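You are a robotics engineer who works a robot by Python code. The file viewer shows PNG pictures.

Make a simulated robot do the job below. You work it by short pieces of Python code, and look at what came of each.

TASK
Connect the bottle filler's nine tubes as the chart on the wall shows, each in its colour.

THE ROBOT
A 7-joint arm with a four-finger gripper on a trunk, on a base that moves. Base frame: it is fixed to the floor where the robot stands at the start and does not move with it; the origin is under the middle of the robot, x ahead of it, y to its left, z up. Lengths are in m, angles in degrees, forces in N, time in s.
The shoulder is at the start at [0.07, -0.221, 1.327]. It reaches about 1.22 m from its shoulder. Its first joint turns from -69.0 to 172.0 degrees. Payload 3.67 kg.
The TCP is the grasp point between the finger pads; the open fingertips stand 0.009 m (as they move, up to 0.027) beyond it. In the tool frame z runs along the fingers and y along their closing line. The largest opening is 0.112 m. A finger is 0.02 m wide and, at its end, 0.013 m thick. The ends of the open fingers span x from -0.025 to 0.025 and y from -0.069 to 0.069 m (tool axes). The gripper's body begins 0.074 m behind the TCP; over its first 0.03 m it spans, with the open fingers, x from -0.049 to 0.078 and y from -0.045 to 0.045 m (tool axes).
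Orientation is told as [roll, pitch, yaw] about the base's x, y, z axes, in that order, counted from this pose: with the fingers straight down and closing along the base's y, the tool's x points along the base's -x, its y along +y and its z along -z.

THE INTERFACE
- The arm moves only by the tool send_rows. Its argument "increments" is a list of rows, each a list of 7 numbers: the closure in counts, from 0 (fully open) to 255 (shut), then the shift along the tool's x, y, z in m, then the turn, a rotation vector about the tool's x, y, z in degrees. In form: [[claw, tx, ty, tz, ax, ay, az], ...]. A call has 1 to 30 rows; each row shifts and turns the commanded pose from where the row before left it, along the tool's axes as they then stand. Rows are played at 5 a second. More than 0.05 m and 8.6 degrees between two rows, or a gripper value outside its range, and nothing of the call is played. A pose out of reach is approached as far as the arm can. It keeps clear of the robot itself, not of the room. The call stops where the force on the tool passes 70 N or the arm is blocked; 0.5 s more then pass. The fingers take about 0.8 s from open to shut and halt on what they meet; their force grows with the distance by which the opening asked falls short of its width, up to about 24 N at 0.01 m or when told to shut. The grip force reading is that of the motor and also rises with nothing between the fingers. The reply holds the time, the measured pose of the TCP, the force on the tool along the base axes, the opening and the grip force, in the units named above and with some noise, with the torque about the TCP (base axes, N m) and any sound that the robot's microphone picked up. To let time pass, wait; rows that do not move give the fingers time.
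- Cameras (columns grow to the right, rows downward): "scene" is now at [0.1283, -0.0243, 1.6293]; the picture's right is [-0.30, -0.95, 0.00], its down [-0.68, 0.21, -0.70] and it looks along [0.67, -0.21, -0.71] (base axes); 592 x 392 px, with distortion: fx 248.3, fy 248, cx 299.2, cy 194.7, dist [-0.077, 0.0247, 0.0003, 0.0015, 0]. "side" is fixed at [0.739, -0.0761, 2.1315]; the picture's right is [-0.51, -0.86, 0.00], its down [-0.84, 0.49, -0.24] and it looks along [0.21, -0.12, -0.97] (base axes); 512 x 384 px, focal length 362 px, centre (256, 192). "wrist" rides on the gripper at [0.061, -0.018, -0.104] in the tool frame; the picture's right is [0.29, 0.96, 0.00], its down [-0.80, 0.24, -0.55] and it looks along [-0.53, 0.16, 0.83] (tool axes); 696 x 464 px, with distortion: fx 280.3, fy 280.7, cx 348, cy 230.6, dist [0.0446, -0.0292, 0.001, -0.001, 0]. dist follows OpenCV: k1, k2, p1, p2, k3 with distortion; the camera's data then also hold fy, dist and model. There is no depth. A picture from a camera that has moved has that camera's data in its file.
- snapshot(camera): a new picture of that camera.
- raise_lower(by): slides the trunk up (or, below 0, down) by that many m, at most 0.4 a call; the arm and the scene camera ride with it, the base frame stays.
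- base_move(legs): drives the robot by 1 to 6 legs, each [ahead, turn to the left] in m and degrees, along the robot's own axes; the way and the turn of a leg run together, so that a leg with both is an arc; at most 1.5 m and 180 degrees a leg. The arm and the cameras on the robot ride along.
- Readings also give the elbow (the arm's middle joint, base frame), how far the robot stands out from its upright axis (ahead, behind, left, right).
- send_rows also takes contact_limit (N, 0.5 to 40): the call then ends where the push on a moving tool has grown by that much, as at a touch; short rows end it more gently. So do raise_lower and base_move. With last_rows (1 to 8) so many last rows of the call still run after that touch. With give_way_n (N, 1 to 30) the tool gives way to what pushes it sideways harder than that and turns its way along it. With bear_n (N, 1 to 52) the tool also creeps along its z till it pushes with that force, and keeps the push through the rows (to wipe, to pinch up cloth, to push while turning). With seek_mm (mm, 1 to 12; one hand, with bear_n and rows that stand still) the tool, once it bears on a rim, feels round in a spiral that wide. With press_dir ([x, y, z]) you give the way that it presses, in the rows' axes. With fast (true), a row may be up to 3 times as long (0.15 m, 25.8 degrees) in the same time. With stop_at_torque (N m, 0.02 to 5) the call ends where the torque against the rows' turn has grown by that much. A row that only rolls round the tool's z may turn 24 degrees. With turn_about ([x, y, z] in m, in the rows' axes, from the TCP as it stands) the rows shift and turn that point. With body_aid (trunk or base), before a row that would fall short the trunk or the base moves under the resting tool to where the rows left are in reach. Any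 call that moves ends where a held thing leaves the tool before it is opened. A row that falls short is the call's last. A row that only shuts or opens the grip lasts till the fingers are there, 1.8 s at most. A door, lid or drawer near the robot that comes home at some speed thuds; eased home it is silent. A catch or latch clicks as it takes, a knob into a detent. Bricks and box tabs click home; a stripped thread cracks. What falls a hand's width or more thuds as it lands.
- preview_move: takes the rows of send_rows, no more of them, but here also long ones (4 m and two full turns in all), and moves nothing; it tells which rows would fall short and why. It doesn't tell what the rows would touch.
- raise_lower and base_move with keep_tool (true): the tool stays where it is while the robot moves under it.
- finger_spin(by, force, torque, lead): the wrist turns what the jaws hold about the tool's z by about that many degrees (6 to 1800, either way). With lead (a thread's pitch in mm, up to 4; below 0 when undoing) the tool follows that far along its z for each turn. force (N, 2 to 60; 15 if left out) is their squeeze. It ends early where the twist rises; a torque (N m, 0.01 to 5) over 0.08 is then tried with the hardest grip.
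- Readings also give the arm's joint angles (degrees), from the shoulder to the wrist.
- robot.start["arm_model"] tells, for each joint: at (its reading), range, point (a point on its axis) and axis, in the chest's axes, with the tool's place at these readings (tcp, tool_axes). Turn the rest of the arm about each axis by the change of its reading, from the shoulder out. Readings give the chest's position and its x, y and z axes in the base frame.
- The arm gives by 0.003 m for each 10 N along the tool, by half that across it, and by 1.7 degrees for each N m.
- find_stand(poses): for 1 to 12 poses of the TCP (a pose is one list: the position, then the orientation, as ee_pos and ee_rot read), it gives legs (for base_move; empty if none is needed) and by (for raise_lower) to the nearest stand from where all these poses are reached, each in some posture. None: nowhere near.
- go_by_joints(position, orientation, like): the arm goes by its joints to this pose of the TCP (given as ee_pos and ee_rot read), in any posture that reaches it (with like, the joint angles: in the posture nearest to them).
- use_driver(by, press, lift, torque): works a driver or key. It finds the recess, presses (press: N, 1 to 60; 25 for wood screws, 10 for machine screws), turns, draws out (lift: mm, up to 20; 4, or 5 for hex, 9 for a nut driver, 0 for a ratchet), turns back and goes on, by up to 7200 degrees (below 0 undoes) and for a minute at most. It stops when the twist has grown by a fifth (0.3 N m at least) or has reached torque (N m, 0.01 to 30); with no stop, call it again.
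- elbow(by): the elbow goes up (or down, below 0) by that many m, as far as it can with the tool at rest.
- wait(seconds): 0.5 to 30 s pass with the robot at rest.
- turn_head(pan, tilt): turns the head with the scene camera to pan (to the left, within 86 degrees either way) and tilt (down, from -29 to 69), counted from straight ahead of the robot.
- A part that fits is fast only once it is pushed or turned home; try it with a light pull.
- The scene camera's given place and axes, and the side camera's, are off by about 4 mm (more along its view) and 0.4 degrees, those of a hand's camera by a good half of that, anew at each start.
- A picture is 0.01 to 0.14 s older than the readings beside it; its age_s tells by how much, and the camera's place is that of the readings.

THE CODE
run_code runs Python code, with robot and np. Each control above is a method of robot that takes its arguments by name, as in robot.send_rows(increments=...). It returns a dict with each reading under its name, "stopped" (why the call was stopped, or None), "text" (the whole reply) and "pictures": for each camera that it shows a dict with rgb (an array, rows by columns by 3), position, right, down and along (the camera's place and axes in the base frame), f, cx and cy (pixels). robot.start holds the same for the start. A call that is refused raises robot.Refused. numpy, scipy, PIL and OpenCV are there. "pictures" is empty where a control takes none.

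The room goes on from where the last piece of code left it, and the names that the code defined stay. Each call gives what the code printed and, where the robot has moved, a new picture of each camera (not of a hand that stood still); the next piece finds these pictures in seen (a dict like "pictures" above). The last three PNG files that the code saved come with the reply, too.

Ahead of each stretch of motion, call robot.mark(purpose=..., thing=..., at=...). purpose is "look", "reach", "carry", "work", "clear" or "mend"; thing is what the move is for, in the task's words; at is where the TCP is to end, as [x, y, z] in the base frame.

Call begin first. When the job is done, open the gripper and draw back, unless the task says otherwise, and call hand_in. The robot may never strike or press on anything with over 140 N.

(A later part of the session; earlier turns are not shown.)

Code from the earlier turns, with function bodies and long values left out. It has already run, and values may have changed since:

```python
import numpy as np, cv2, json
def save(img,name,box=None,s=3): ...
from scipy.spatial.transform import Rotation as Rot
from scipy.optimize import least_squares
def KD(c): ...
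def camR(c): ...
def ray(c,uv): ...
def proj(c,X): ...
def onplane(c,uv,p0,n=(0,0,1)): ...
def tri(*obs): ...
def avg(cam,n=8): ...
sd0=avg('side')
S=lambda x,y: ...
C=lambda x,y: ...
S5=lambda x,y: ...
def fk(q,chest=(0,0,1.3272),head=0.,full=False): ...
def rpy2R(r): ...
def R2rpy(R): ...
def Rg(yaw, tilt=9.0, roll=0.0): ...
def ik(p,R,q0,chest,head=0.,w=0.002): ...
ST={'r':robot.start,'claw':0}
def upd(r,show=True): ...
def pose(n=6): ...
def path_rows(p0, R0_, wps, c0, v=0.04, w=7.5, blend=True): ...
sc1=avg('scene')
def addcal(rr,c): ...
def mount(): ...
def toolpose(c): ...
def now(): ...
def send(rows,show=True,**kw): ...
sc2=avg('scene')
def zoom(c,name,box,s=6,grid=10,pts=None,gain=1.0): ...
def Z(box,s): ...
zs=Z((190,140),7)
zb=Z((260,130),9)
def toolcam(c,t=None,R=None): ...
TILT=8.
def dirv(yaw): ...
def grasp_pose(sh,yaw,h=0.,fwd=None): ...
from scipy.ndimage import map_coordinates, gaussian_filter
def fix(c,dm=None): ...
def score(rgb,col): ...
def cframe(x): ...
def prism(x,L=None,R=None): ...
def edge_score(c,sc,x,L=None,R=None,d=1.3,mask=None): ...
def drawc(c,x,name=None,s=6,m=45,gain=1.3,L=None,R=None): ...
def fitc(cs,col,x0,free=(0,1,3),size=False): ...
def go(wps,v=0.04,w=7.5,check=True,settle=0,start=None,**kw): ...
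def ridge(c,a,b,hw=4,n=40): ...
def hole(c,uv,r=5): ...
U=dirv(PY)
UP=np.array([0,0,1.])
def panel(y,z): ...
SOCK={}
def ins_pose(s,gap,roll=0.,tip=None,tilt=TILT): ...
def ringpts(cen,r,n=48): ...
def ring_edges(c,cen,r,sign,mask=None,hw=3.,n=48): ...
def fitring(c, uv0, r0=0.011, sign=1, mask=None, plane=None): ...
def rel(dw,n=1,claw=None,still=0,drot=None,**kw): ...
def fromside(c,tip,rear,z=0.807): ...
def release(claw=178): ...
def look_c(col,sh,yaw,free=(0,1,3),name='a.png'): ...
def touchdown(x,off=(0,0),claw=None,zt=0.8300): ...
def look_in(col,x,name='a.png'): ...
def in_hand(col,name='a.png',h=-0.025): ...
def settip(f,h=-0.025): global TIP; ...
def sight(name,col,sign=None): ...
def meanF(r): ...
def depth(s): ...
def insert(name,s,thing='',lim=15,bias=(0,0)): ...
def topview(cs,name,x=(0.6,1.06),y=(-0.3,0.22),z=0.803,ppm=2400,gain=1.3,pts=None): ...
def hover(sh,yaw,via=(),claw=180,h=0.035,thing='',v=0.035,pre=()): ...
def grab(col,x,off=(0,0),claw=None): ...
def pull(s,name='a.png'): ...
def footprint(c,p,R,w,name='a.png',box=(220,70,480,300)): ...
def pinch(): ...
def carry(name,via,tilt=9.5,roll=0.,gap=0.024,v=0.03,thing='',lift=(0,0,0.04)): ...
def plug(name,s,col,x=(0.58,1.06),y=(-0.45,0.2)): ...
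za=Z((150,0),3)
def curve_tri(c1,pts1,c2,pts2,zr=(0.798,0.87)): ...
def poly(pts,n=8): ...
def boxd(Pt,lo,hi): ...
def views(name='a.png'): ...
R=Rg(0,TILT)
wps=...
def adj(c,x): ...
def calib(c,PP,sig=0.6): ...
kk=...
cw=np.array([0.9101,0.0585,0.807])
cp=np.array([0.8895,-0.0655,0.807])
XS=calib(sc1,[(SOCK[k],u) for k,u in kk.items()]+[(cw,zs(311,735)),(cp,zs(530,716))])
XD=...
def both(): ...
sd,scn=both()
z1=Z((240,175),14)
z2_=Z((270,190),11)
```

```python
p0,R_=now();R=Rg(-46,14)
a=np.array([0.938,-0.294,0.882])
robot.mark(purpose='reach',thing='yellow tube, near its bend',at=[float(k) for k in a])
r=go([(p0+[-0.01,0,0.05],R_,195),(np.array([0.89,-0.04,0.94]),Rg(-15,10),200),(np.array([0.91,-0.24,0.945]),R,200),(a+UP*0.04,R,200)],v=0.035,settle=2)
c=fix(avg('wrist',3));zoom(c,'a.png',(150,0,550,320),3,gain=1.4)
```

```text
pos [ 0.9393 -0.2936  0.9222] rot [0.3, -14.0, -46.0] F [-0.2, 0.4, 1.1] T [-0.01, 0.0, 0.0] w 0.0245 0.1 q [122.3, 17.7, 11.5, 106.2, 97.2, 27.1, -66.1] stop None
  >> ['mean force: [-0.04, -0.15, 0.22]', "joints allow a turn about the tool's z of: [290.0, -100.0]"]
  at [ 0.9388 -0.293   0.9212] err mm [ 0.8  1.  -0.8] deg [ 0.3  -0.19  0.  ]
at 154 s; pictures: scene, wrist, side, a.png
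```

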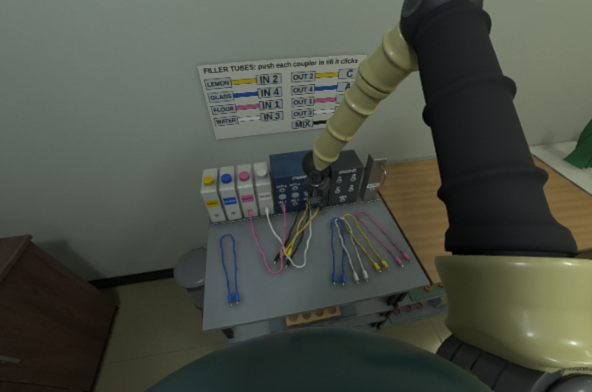

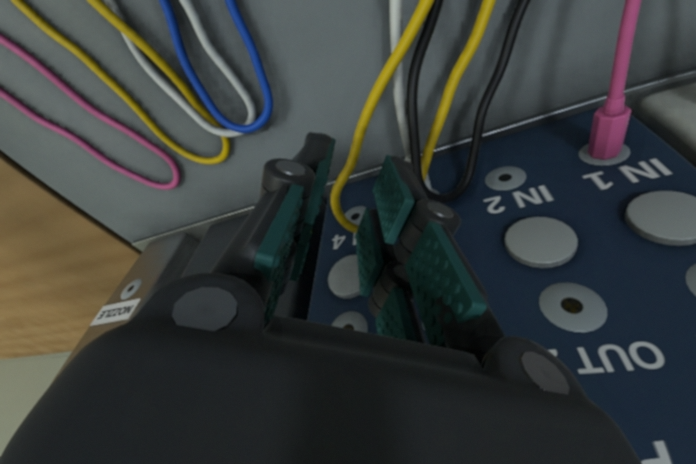

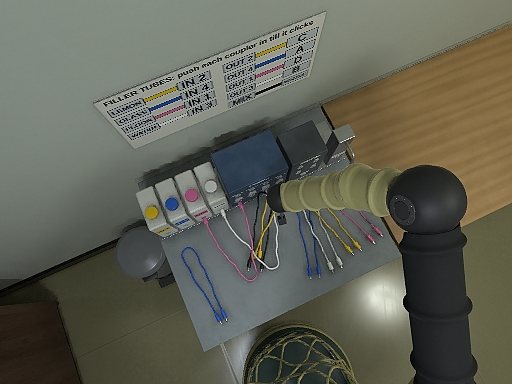

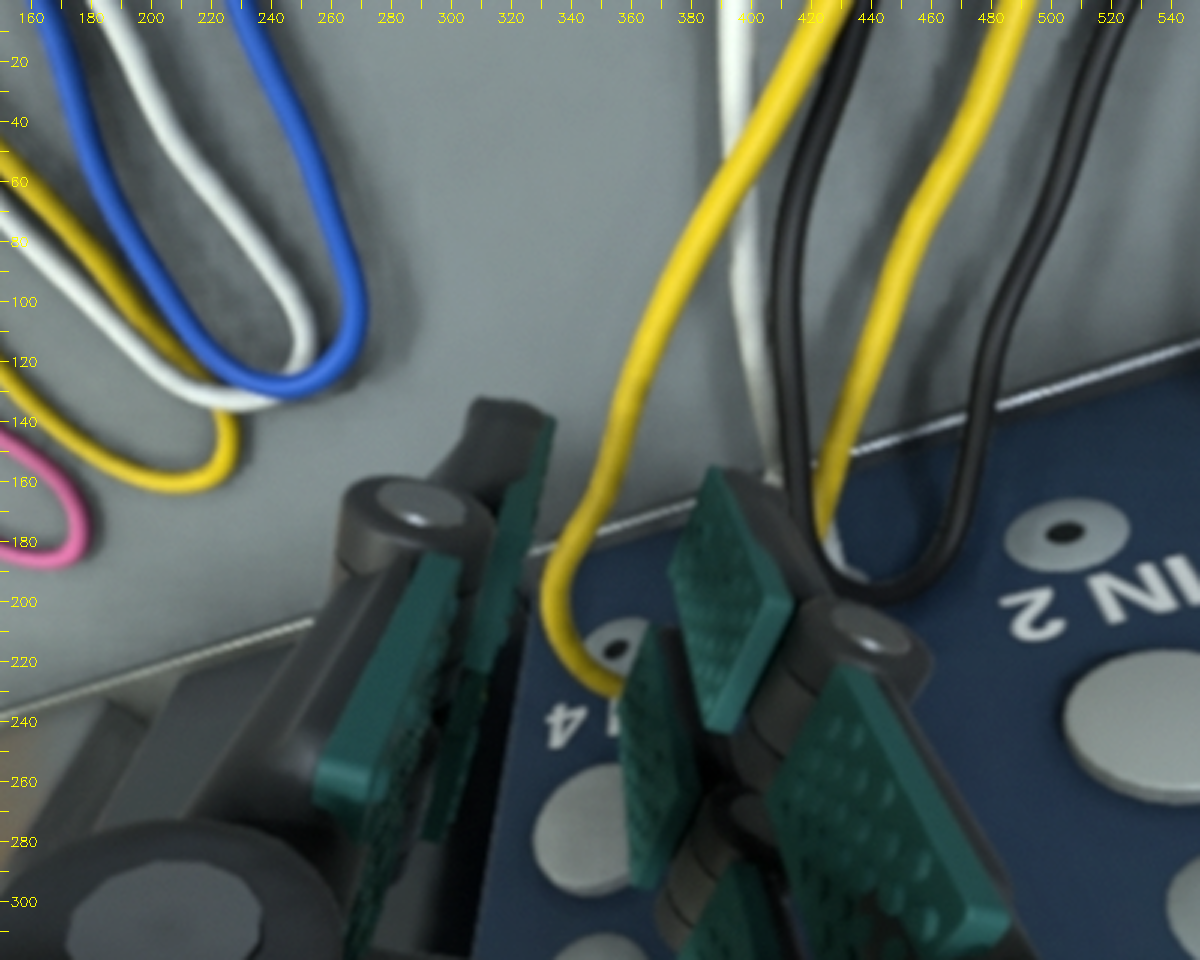

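```python
pts1=[za(*p) for p in [(800,60),(735,175),(680,270),(635,370),(612,470),(570,545),(555,600)]]
Y1=curve_tri(c,pts1,sd,[z1(*p) for p in [(510,145),(570,175),(595,230),(590,270),(560,330),(540,410),(500,510),(440,600)]],(0.82,0.9));print(Y1)
Y2=curve_tri(c,pts1,scn,[z2_(*p) for p in [(510,85),(550,100),(570,130),(555,180),(520,225),(495,270),(450,325),(390,400),(310,475),(260,550)]],(0.82,0.9));print(Y2)
p0,R_=now();print(((Y1[:,:3]-p0)@R_*1000).round(1))
cen,rr,E=fitring(c,(129,291),r0=0.01135,sign=1);print(cen,rr,len(E))
cen,rr,E=fitring(c,(573,307),r0=0.01135,sign=1);print(cen,rr,len(E))
zoom(c,'a.png',(90,250,180,340),8,gain=1.5)
```

```text
[[ 0.9045 -0.2411  0.841   0.0047]
 [ 0.9101 -0.2551  0.856   0.0006]
 [ 0.9183 -0.2685  0.8575  0.    ]
 [ 0.9286 -0.2823  0.861   0.0035]
 [ 0.9364 -0.2905  0.8765  0.0076]
 [ 0.9496 -0.3074  0.8725  0.0078]
 [ 0.9525 -0.3115  0.884   0.003 ]]
[[ 0.9063 -0.2409  0.833   0.0077]
 [ 0.9141 -0.2561  0.842   0.0034]
 [ 0.9208 -0.2697  0.85    0.0074]
 [ 0.9313 -0.284   0.8545  0.0098]
 [ 0.9523 -0.3009  0.8465  0.0088]
 [ 0.9603 -0.3155  0.855   0.0041]
 [ 0.9629 -0.3195  0.869   0.0041]]
[[ 78.8  10.9  63.1]
 [ 61.5   5.3  51.9]
 [ 46.3   1.9  54.1]
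 [ 28.8  -0.3  54.8]
 [ 14.2  -0.2  42.5]
 [ -5.6  -2.6  51.5]
 [-13.2  -3.2  41.5]]
[ 0.9678 -0.5546  0.8736] 0.011042328012950247 48
[ 1.0065 -0.2206  0.943 ] 0.01133364244679566 48
at 154 s; pictures: a.png
```

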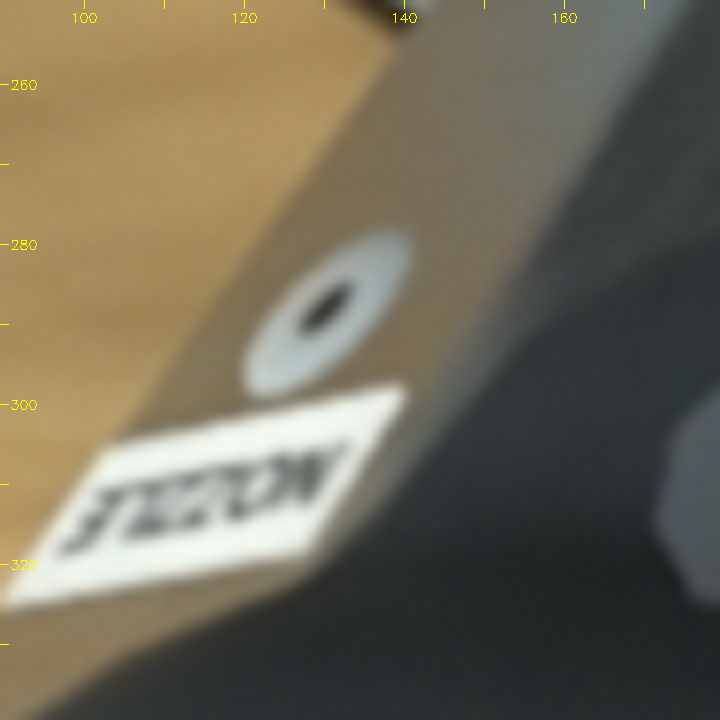

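```python
SOCK['NOZZLE']=panel(-0.556,0.8736)
p0,R_=now()
r=go([(p0+R_@np.array([0,-0.001,0.045]),R_,212)],v=0.012,settle=1)
r=send([[255,0,0,0,0,0,0]])
assert 0.003<r['width']<0.007
robot.mark(purpose='carry',thing='yellow tube, out of the tangle to the side table',at=[0.60,-0.72,0.84])
p0,R_=now()
r=go([(p0+[-0.005,-0.005,0.04],R_,255),(np.array([0.925,-0.34,1.05]),R_,255),(np.array([0.91,-0.35,1.22]),Rg(-46,8),255)],v=0.02,settle=3)
sd,scn=views()
```

```text
pos [ 0.9451 -0.3029  0.8779] rot [0.3, -14.2, -46.0] F [0.0, -0.5, -0.5] T [-0.01, 0.01, -0.02] w 0.0194 0.2 q [117.9, 16.4, 10.0, 103.2, 94.2, 24.1, -63.1] stop None
  >> ["joints allow a turn about the tool's z of: [290.0, -100.0]"]
  at [ 0.9456 -0.3024  0.8785] err mm [-0.3 -1.1  1.1] deg [-0.11 -0.38  0.06]
pos [ 0.9434 -0.3016  0.8791] rot [0.3, -14.2, -46.0] F [-0.5, 0.5, 0.5] T [0.06, -0.01, -0.01] w 0.0049 23.7 q [117.9, 16.3, 10.0, 103.2, 94.2, 24.1, -63.0] stop None
  >> ['mean force: [-0.66, 0.18, -0.14]', "joints allow a turn about the tool's z of: [290.0, -100.0]"]
pos [ 0.9123 -0.3478  1.221 ] rot [-0.4, -8.0, -46.0] F [0.2, -0.1, -0.6] T [-0.04, -0.01, -0.04] w 0.0048 24.3 q [149.4, 34.7, 17.5, 109.2, 122.3, 55.2, -98.3] stop None
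  >> ['mean force: [-0.28, -0.06, -0.4]', "joints allow a turn about the tool's z of: [300.0, -80.0]"]
  at [ 0.9118 -0.3495  1.2187] err mm [ 1.8  0.5 -1.3] deg [-0.2   0.08 -0.23]
at 162 s; pictures: scene, wrist, side, a.png
```

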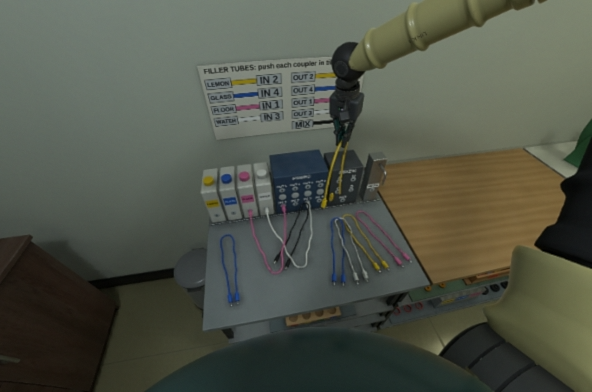

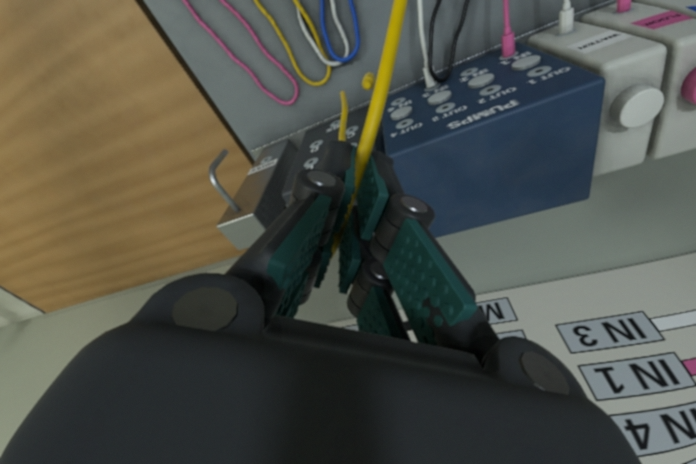

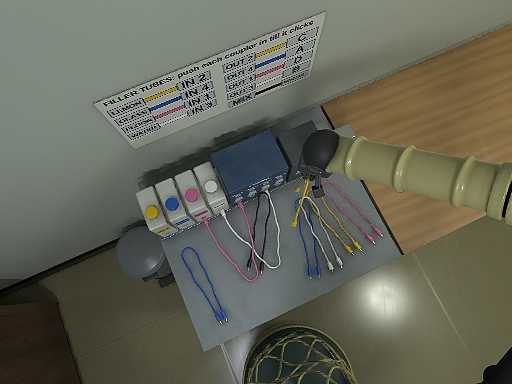

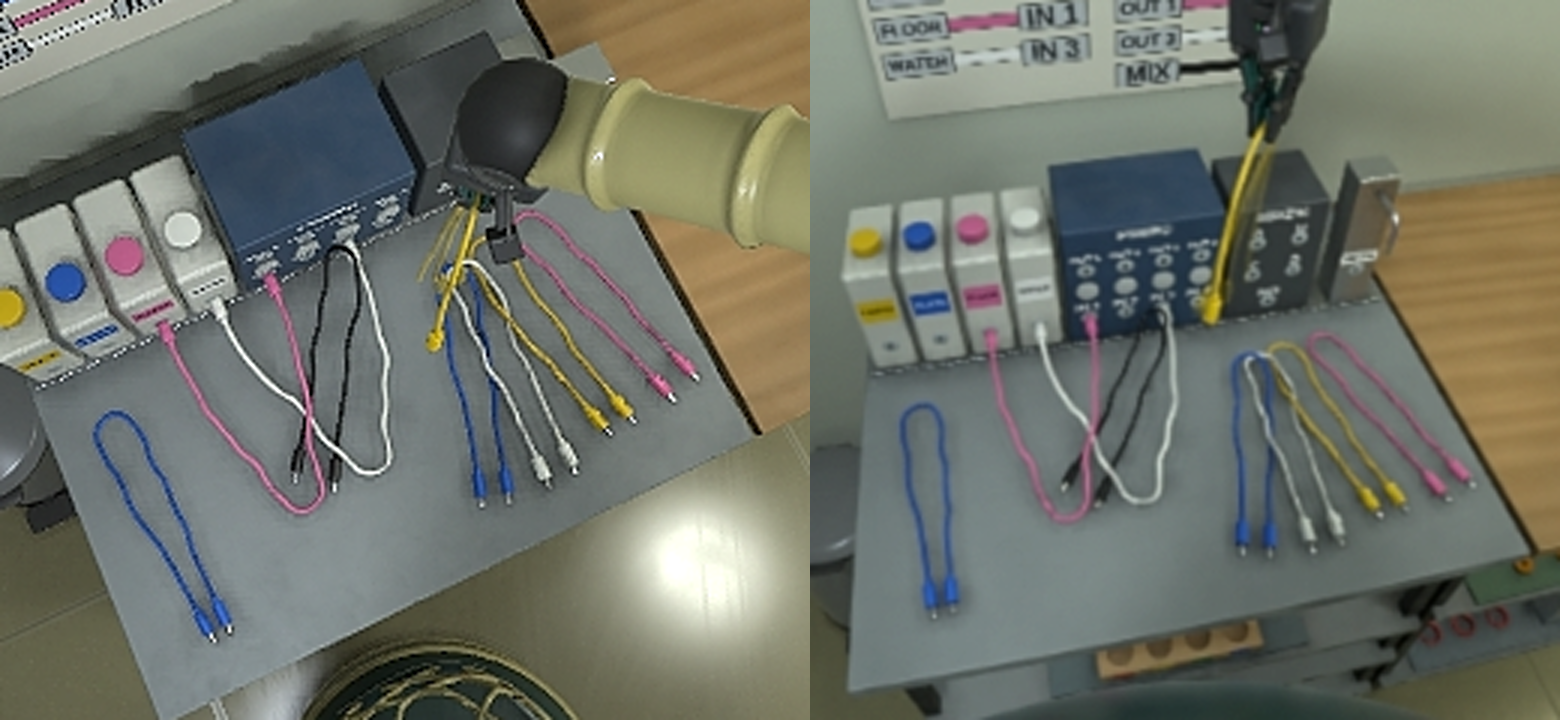

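```python
R=Rg(-72,TILT)
wps=[(np.array([0.78,-0.46,1.22]),Rg(-60,TILT),255),(np.array([0.70,-0.66,1.19]),R,255),(np.array([0.70,-0.68,1.15]),R,255)]
r=go(wps,v=0.025,settle=3)
wps=[(np.array(a),R,255) for a in [(0.70,-0.69,1.10),(0.695,-0.77,1.04),(0.68,-0.86,0.96),(0.675,-0.91,0.89),(0.68,-0.925,0.845)]]
r=go(wps,v=0.025,settle=1)
robot.mark(purpose='clear',thing='yellow tube',at=[0.70,-0.88,0.93])
r=send([[195,0,0,0,0,0,0]],show=False)
sd,scn=both();topview([sd,scn],'a.png',x=(0.5,1.05),y=(-1.1,-0.5),ppm=1300)
```

```text
pos [ 0.7015 -0.6805  1.1547] rot [-0.1, -7.9, -71.8] F [0.2, -0.1, 0.2] T [-0.06, -0.01, 0.02] w 0.0048 24.2 q [166.8, 33.5, -34.8, 114.6, 138.3, 33.9, -118.3] stop None
  >> ['mean force: [0.15, -0.19, -0.5]', "joints allow a turn about the tool's z of: [310.0, -60.0]"]
  at [ 0.701  -0.6806  1.1526] err mm [ 1.  -0.6  2.6] deg [-0.01  0.11  0.1 ]
pos [ 0.6738 -0.9307  0.848 ] rot [0.0, -7.7, -72.4] F [0.1, 0.4, 1.0] T [0.02, 0.0, 0.0] w 0.0048 24.1 q [140.4, 63.3, -26.5, 84.0, 128.2, 27.0, -127.5] stop None
  >> ["joints allow a turn about the tool's z of: [320.0, -50.0]"]
  at [ 0.6731 -0.9316  0.8484] err mm [-6.9 -6.6  3.4] deg [ 0.05  0.03 -0.49]
at 175 s; pictures: scene, wrist, side, a.png
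```

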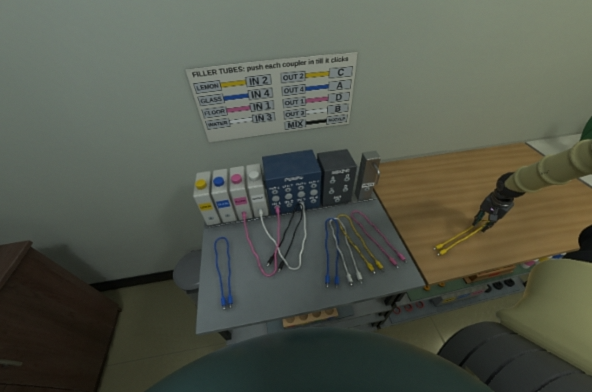

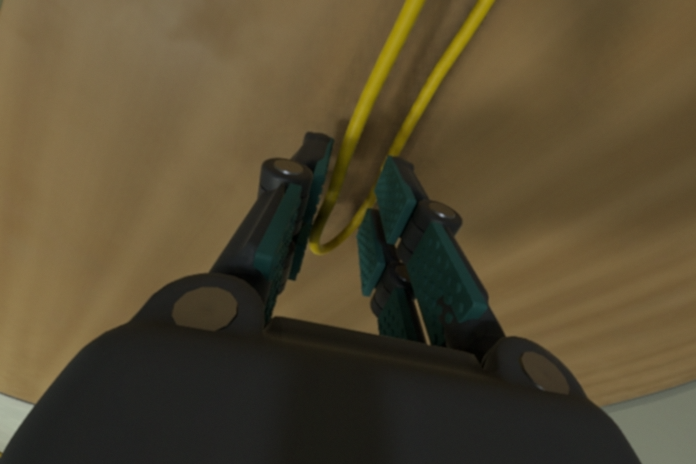

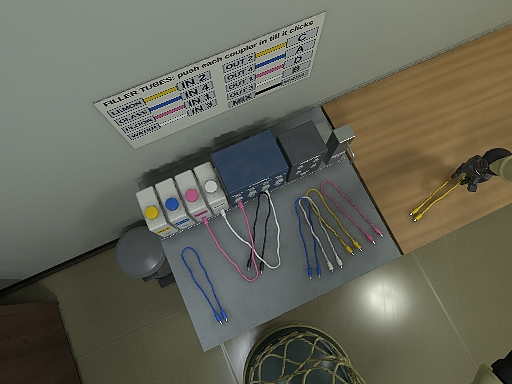

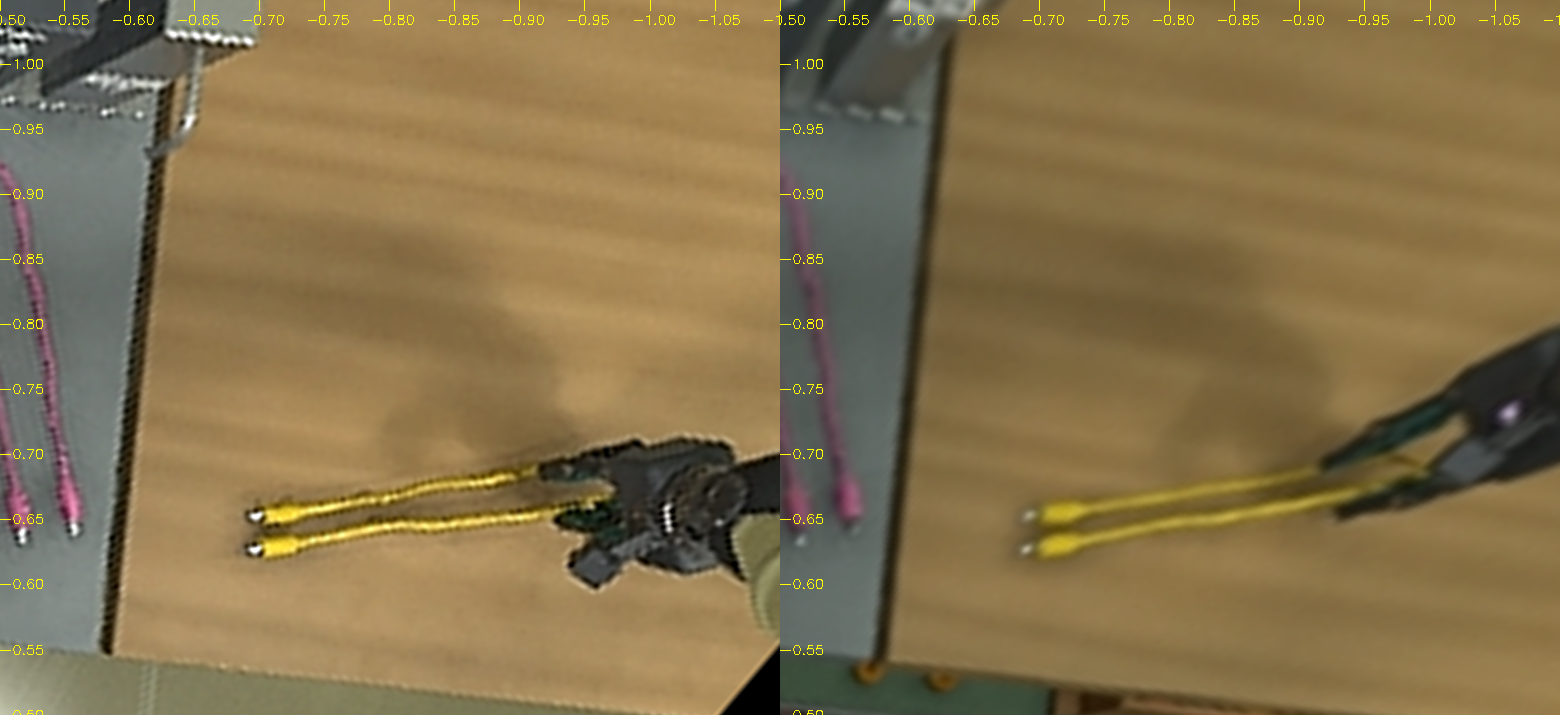

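```python
print(ST['r']['text'])
zoom(sd,'b.png',(235,185,285,275),11,gain=1.6)
K1=curve_tri(c,[za(*p) for p in [(1125,10),(1085,90),(1055,190),(1010,280),(985,380),(970,470),(955,540)]],sd,[(259,192.5),(257.7,196),(257.6,202),(257.3,207),(256.3,212),(255.8,217),(254.8,224),(254,232)],(0.80,0.9));print(K1)
```

```text
clock: 175.4
ee_pos: [0.6738, -0.9298, 0.8495]
ee_rot: [0.0, -7.9, -72.6]
contact_force: [-0.8, -0.4, 0.1]
mean force: [0.15, 0.1, 0.03]
ft_torque: [0.01, -0.04, 0.01]
width: 0.0259
finger_force: 0.1
joint angles: [140.3, 63.3, -26.4, 83.9, 128.2, 27.1, -127.4]
elbow: [0.4348, -0.6917, 1.4772]
joints allow a turn about the tool's z of: [320.0, -50.0]
trunk travel left (down, up): [-0.776, 0.064]
robot x, y, heading: [0.2012, 0.0013, -0.2]
stands out: [0.533, 0.28, 0.3, 0.969]
chest position: [0.2017, -0.0422, 1.3336]
chest axes: [[1.0, -0.0027, -0.0002], [0.0027, 0.9995, 0.0311], [0.0001, -0.0311, 0.9995]]
head pan, tilt: [-17.3, 45.5]
[[ 0.93   -0.1894  0.816   0.0044]
 [ 0.9395 -0.1968  0.815   0.0166]
 [ 0.9511 -0.2055  0.822   0.0264]
 [ 0.9629 -0.2162  0.8245  0.0223]
 [ 0.9762 -0.2258  0.834   0.0056]
 [ 0.9887 -0.2337  0.8445  0.    ]
 [ 0.9968 -0.2408  0.855   0.038 ]]
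at 175 s; pictures: b.png
```

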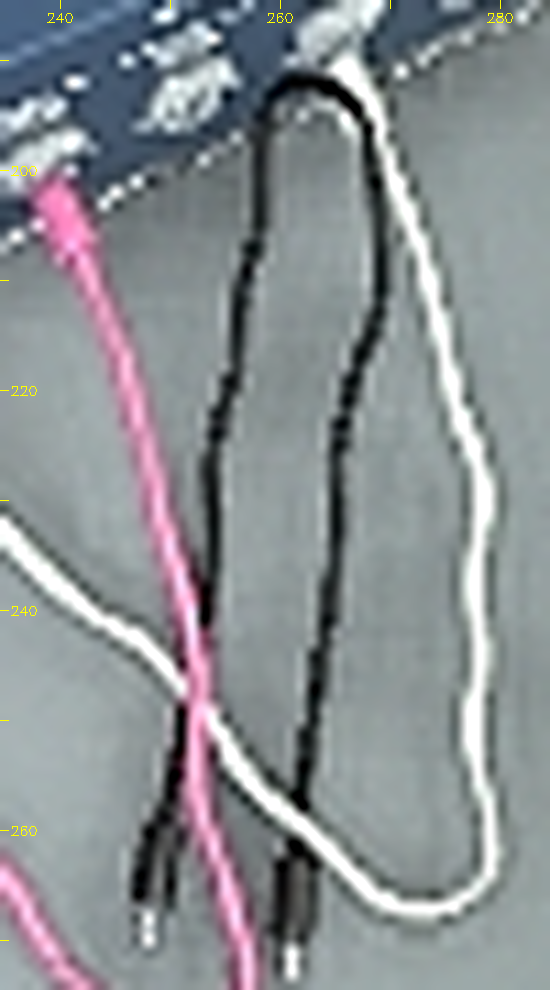

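```python
p0,R_=now();R=Rg(-38,14)
a=np.array([0.940,-0.1975,0.838])
robot.mark(purpose='reach',thing='black tube, near its bend',at=[float(k) for k in a])
r=go([(p0+[0,0.01,0.06],R_,195),(np.array([0.72,-0.72,0.96]),Rg(-62,10),200),(np.array([0.84,-0.36,0.96]),Rg(-45,12),200),(np.array([0.915,-0.20,0.93]),R,205),(a+UP*0.05+[-0.008,0.006,0],R,205)],v=0.035,settle=2)
print(r['chest position'],r['chest axes'],r['elbow'])
c=fix(avg('wrist',3));zoom(c,'a.png',(150,0,550,320),3,gain=1.4)
```

```text
pos [ 0.9313 -0.1843  0.885 ] rot [-0.1, -13.7, -37.5] F [-0.4, -0.2, -0.2] T [-0.01, -0.01, 0.0] w 0.0218 0.0 q [120.3, -10.4, -0.5, 105.5, 138.4, 6.6, -92.4] stop None
  >> ['mean force: [0.57, -0.22, 0.11]', "joints allow a turn about the tool's z of: [280.0, -110.0]"]
  at [ 0.9329 -0.184   0.8849] err mm [ 0.9  7.5 -3.1] deg [0.05 0.11 0.53]
[0.2006, -0.0006, 1.3274] [[1.0, -0.0027, -0.0001], [0.0027, 1.0, 0.0004], [0.0001, -0.0004, 1.0]] [0.7284, -0.1301, 1.5543]
at 181 s; pictures: scene, wrist, side, a.png
```

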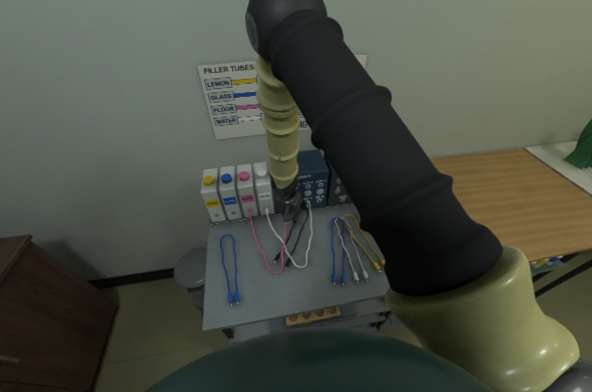

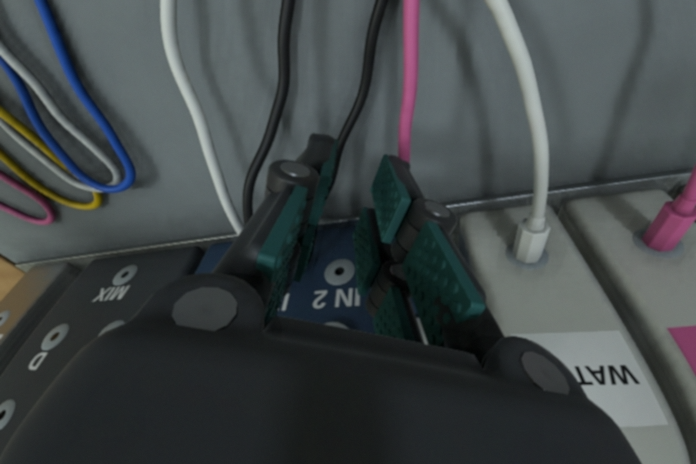

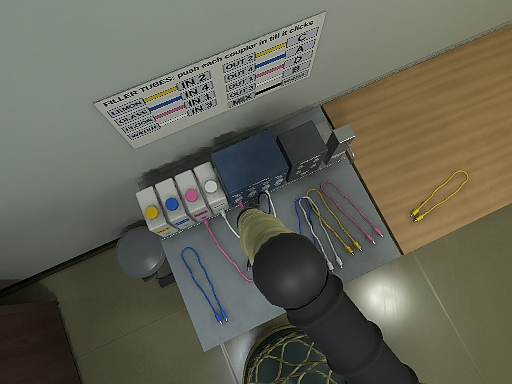

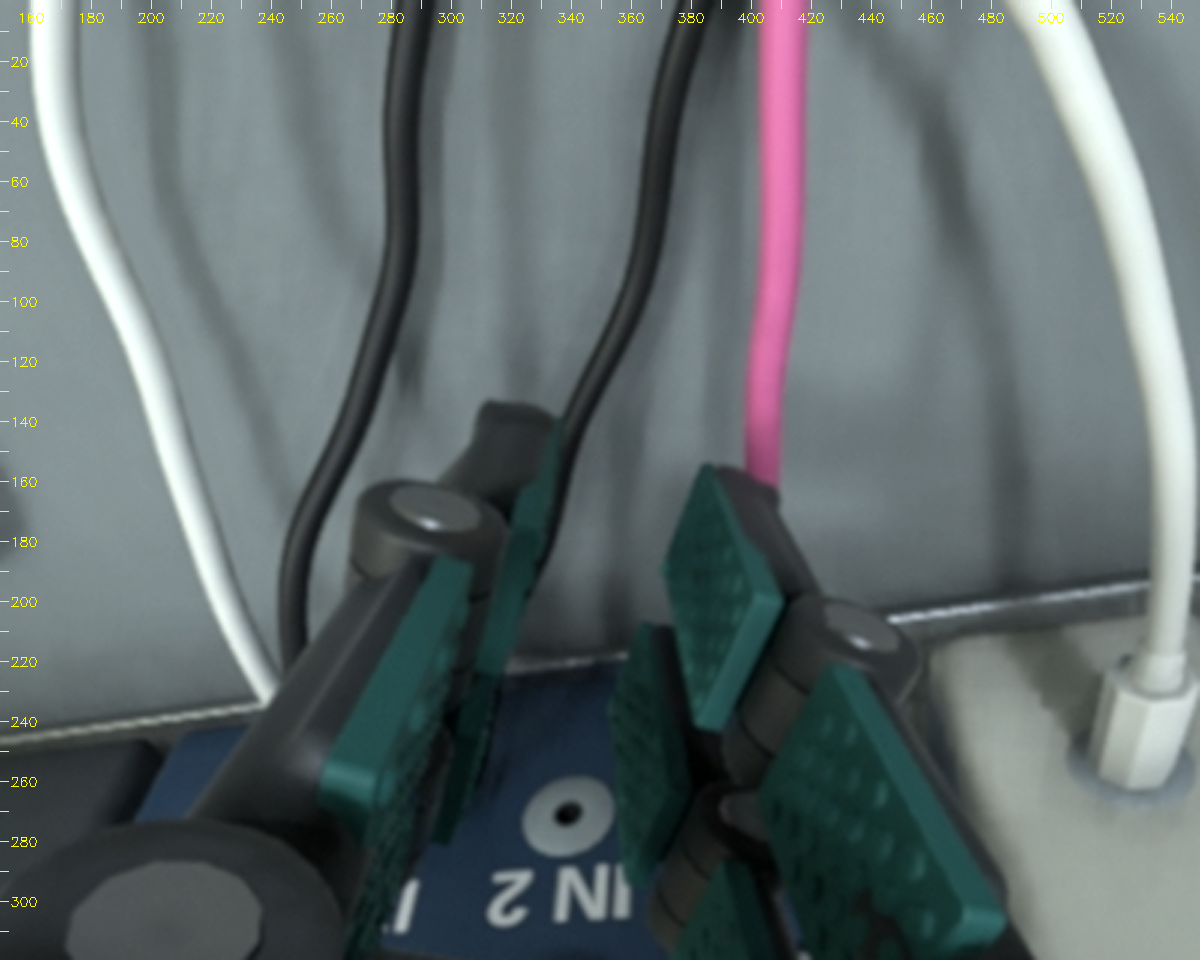

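```python
K2=curve_tri(c,[za(*p) for p in [(680,60),(655,180),(635,290),(600,370),(570,440)]],sd,[(259,192.5),(257.7,196),(257.6,202),(257.3,207),(256.3,212),(255.8,217),(254.2,224),(253.8,232),(253,240)],(0.80,0.9));print(K2)
a=np.array([0.947,-0.2035,0.838])
r=go([(a+[-0.005,0.003,0.03],R,212),(a,R,212)],v=0.012,settle=1)
r=send([[255,0,0,0,0,0,0]])
assert 0.003<r['width']<0.007
robot.mark(purpose='carry',thing='black tube, out of the tangle to the side table',at=[0.98,-0.71,0.845])
p0,R_=now()
r=go([(p0+[-0.003,-0.005,0.04],R_,255),(np.array([0.925,-0.26,1.02]),R_,255),(np.array([0.91,-0.31,1.22]),Rg(-35,8),255)],v=0.02,settle=3)
sd,scn=views()
```

```text
[[ 0.8851 -0.156   0.8     0.4449]
 [ 0.9001 -0.1652  0.8     0.1259]
 [ 0.911  -0.1721  0.816   0.0015]
 [ 0.9289 -0.1866  0.8015  0.006 ]
 [ 0.9426 -0.1992  0.8     0.0971]]
pos [ 0.9473 -0.2034  0.8371] rot [0.1, -14.2, -38.0] F [-0.4, 0.6, -0.1] T [0.01, 0.02, 0.0] w 0.0192 0.0 q [114.6, -10.2, -3.1, 101.1, 136.5, 4.7, -90.4] stop None
  >> ["joints allow a turn about the tool's z of: [280.0, -110.0]"]
  at [ 0.9481 -0.2034  0.8371] err mm [ 1.1  0.1 -0.9] deg [-0.1  -0.29 -0.05]
pos [ 0.946  -0.2032  0.8381] rot [0.1, -14.2, -38.0] F [-0.9, -0.5, 0.0] T [-0.01, -0.01, -0.02] w 0.0052 24.2 q [114.7, -10.1, -3.0, 101.1, 136.5, 4.7, -90.5] stop None
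  >> ['mean force: [-0.09, 0.37, -0.2]', "joints allow a turn about the tool's z of: [280.0, -110.0]"]
pos [ 0.9122 -0.3097  1.2222] rot [-0.5, -7.9, -35.1] F [-1.2, 0.2, -0.6] T [0.01, -0.04, 0.0] w 0.0052 23.8 q [151.9, 21.3, 9.3, 110.3, 138.2, 44.2, -117.0] stop None
  >> ['mean force: [-0.13, -0.02, -0.01]', "joints allow a turn about the tool's z of: [310.0, -70.0]"]
  at [ 0.9125 -0.3086  1.221 ] err mm [2.5 1.4 1. ] deg [-0.3   0.29 -0.23]
at 189 s; pictures: scene, wrist, side, a.png
```

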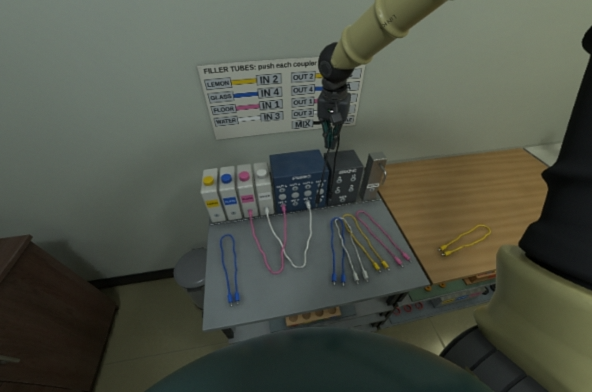

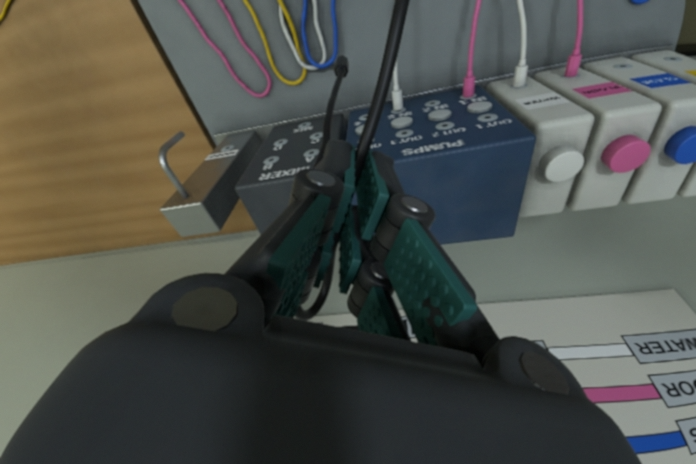

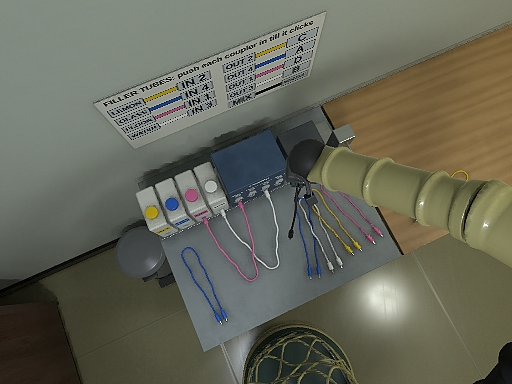

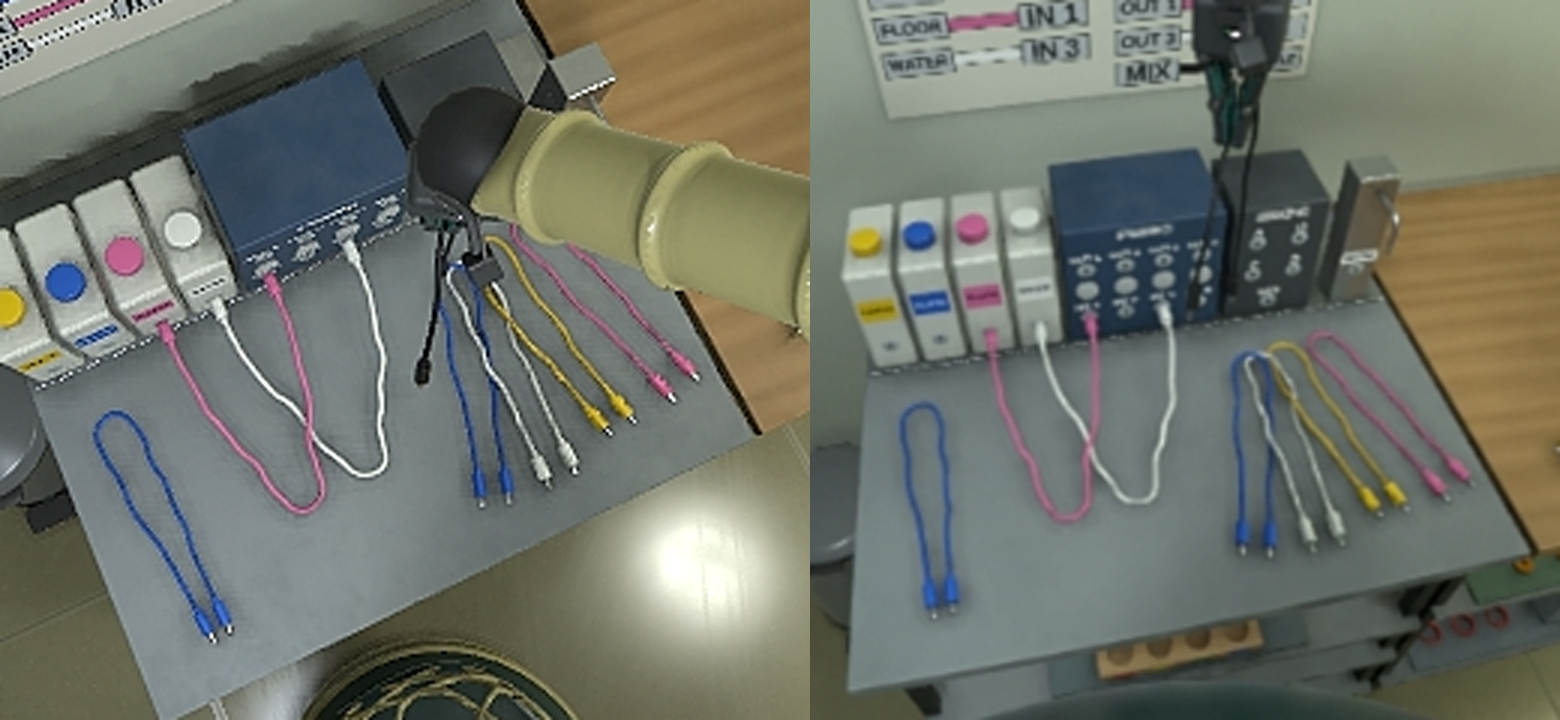

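```python
R=Rg(-22,TILT)
wps=[(np.array([0.78,-0.45,1.22]),Rg(-28,TILT),255),(np.array([0.76,-0.70,1.19]),R,255),(np.array([0.76,-0.73,1.16]),R,255)]
r=go(wps,v=0.025,settle=3);print(r['chest position'],r['elbow'])
wps=[(np.array(a),Rg(-22,t),255) for a,t in [((0.765,-0.735,1.10),9),((0.84,-0.735,1.04),11),((0.92,-0.735,0.96),14),((0.96,-0.74,0.89),16),((0.975,-0.745,0.845),16)]]
r=go(wps,v=0.025,settle=1);print(r['chest position'],r['elbow'])
robot.mark(purpose='clear',thing='black tube',at=[0.93,-0.70,0.95])
r=send([[195,0,0,0,0,0,0]],show=False)
sd,scn=both();topview([sd,scn],'a.png',x=(0.5,1.1),y=(-1.1,-0.5),ppm=1300)
```

```text
pos [ 0.7604 -0.7305  1.1582] rot [0.1, -7.8, -21.7] F [0.7, 0.5, -1.0] T [0.0, -0.02, -0.01] w 0.0052 24.2 q [169.5, 45.6, -29.4, 102.9, 135.3, 42.1, -170.6] stop None
  >> ['mean force: [-0.1, -0.1, -0.48]', "joints allow a turn about the tool's z of: [360.0, 0.0]"]
  at [ 0.7607 -0.7336  1.157 ] err mm [ 0.7 -3.6 -3. ] deg [0.23 0.07 0.25]
[0.1997, -0.0014, 1.3283] [0.3649, -0.6066, 1.6674]
pos [ 0.9743 -0.745   0.8469] rot [0.1, -15.8, -22.4] F [0.3, -0.2, 0.5] T [0.02, 0.0, 0.01] w 0.0052 24.1 q [108.0, 53.5, 16.4, 70.0, 125.5, 27.9, -162.2] stop None
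  >> ["joints allow a turn about the tool's z of: [350.0, -10.0]"]
  at [ 0.9745 -0.7444  0.8475] err mm [-0.5  0.6  2.5] deg [ 0.33  0.06 -0.29]
[0.2016, -0.0025, 1.3296] [0.5824, -0.6398, 1.3922]
at 200 s; pictures: scene, wrist, side, a.png
```

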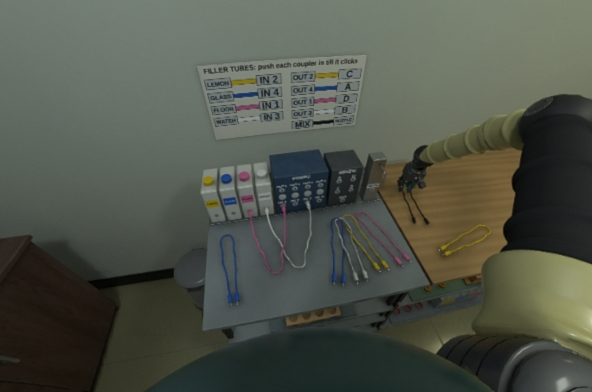

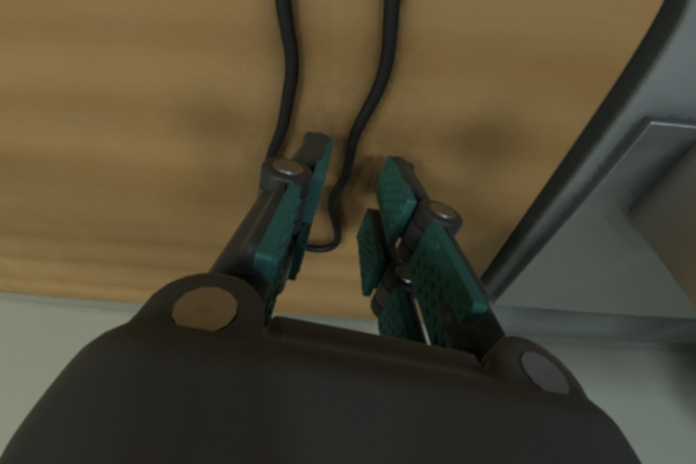

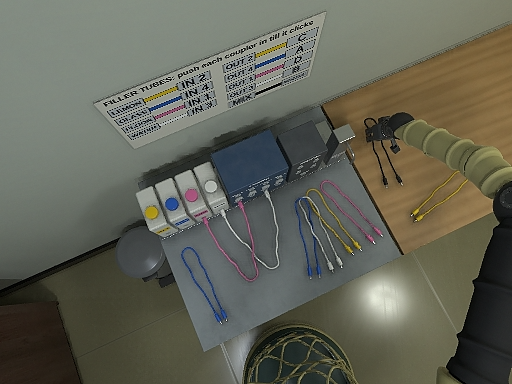

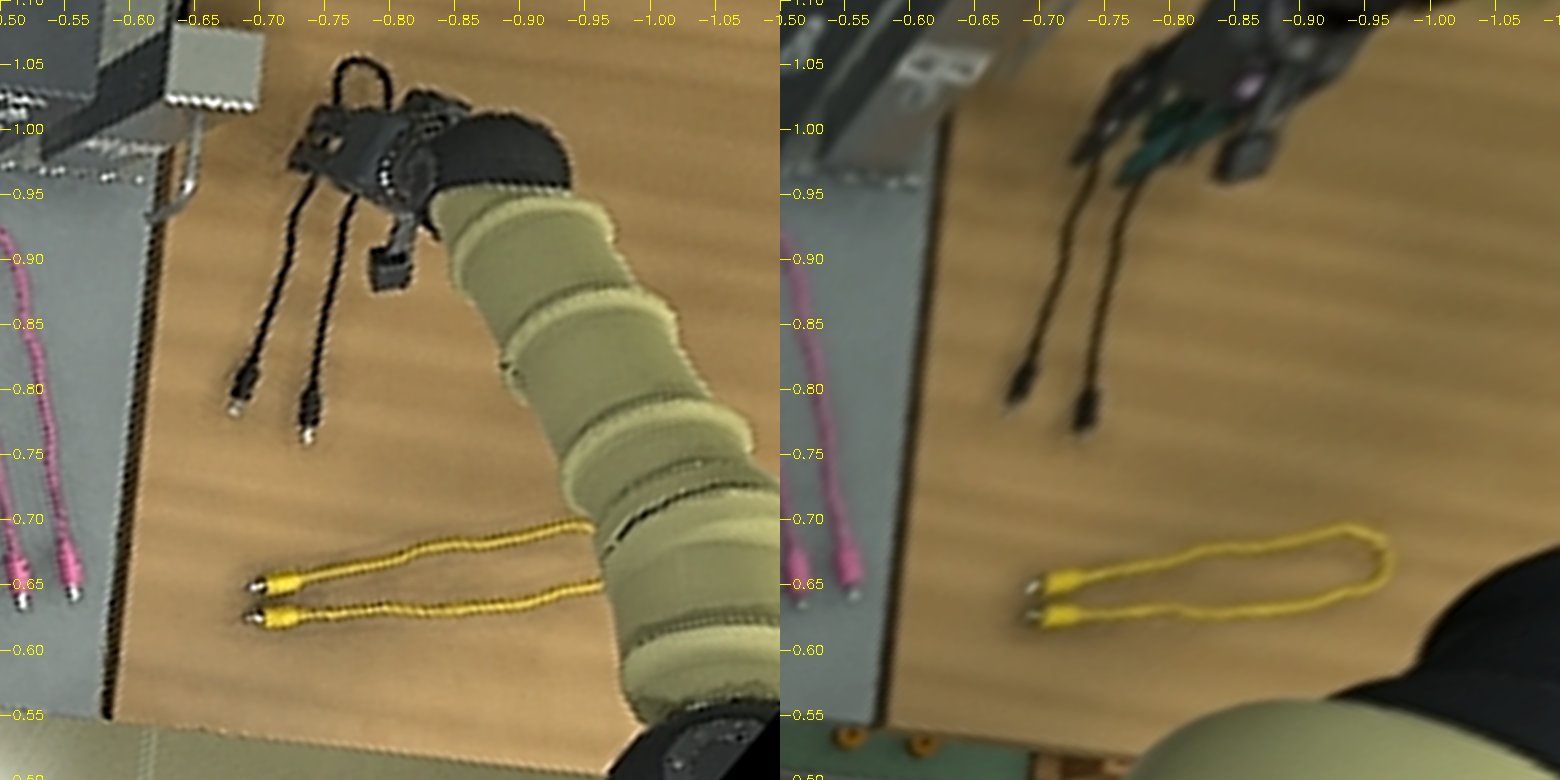

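```python
def findc(c,col,sh,yaw,rad=0.014):
    sc=gaussian_filter(score(c['rgb'],col),0.5);best=(-9,None)
    for dx in np.arange(-rad,rad+1e-4,.002):
        for dy in np.arange(-rad,rad+1e-4,.002):
            for da in(-16,-8,0,8,16):
                d=dirv(yaw+da);l=np.array([-d[1],d[0],0]);o=np.array([sh[0]+dx,sh[1]+dy,0.809])
                ins=[o-d*a+l*b for a in(.003,.0125,.022) for b in(-.004,0,.004)]+[o-d*a for a in (.035,.045)];out=[o+d*.005+l*b for b in(-.006,0,.006)]+[o-d*a+l*b for a in (.005,.02,.035) for b in(-.0105,.0105)]
                val=lambda Q:map_coordinates(sc,proj(c,Q).T[::-1],order=1).mean()
                v=val(ins)-val(out)
                if v>best[0]: best=(v,o,yaw+da)
    return best[1],best[2]
topview([sd],'b.png',x=(0.6,1.05),y=(-0.1,0.2),ppm=2000)
sh,yaw=findc(sd,'blue',(0.68,0.066),-178,0.01);print(sh,yaw)
p0,R_=now()
hover(sh,yaw,pre=[(p0+[-0.01,0,0.06],R_,195)],via=[([0.81,-0.68,0.98],-60),([0.76,-0.32,0.98],-120),([0.73,0.02,0.93],-170)],claw=195,thing='blue',v=0.04)
x,c=look_c('blue',sh,yaw)
```

```text
[0.69  0.076 0.809] -178
pos [0.7263 0.0788 0.8665] rot [0.2, -8.4, -177.8] F [-0.6, -1.1, 0.0] T [0.0, -0.03, -0.01] w 0.0262 0.1 q [117.5, -12.1, 27.5, 111.7, 132.7, 21.7, 68.9] stop None
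  >> ['mean force: [0.08, -0.01, -0.05]', "joints allow a turn about the tool's z of: [130.0, -260.0]"]
  at [0.7265 0.0771 0.8657] err mm [-2.5 -0.3  0.5] deg [-0.29  0.42  0.22]
fit [   0.6907    0.0767    0.8062 -183.444     0.        0.    ] 0.513 free [   0.6898    0.0766    0.8046 -183.5163    0.        7.7881] 0.544
at 206 s; pictures: scene, wrist, side, b.png, a.png
```

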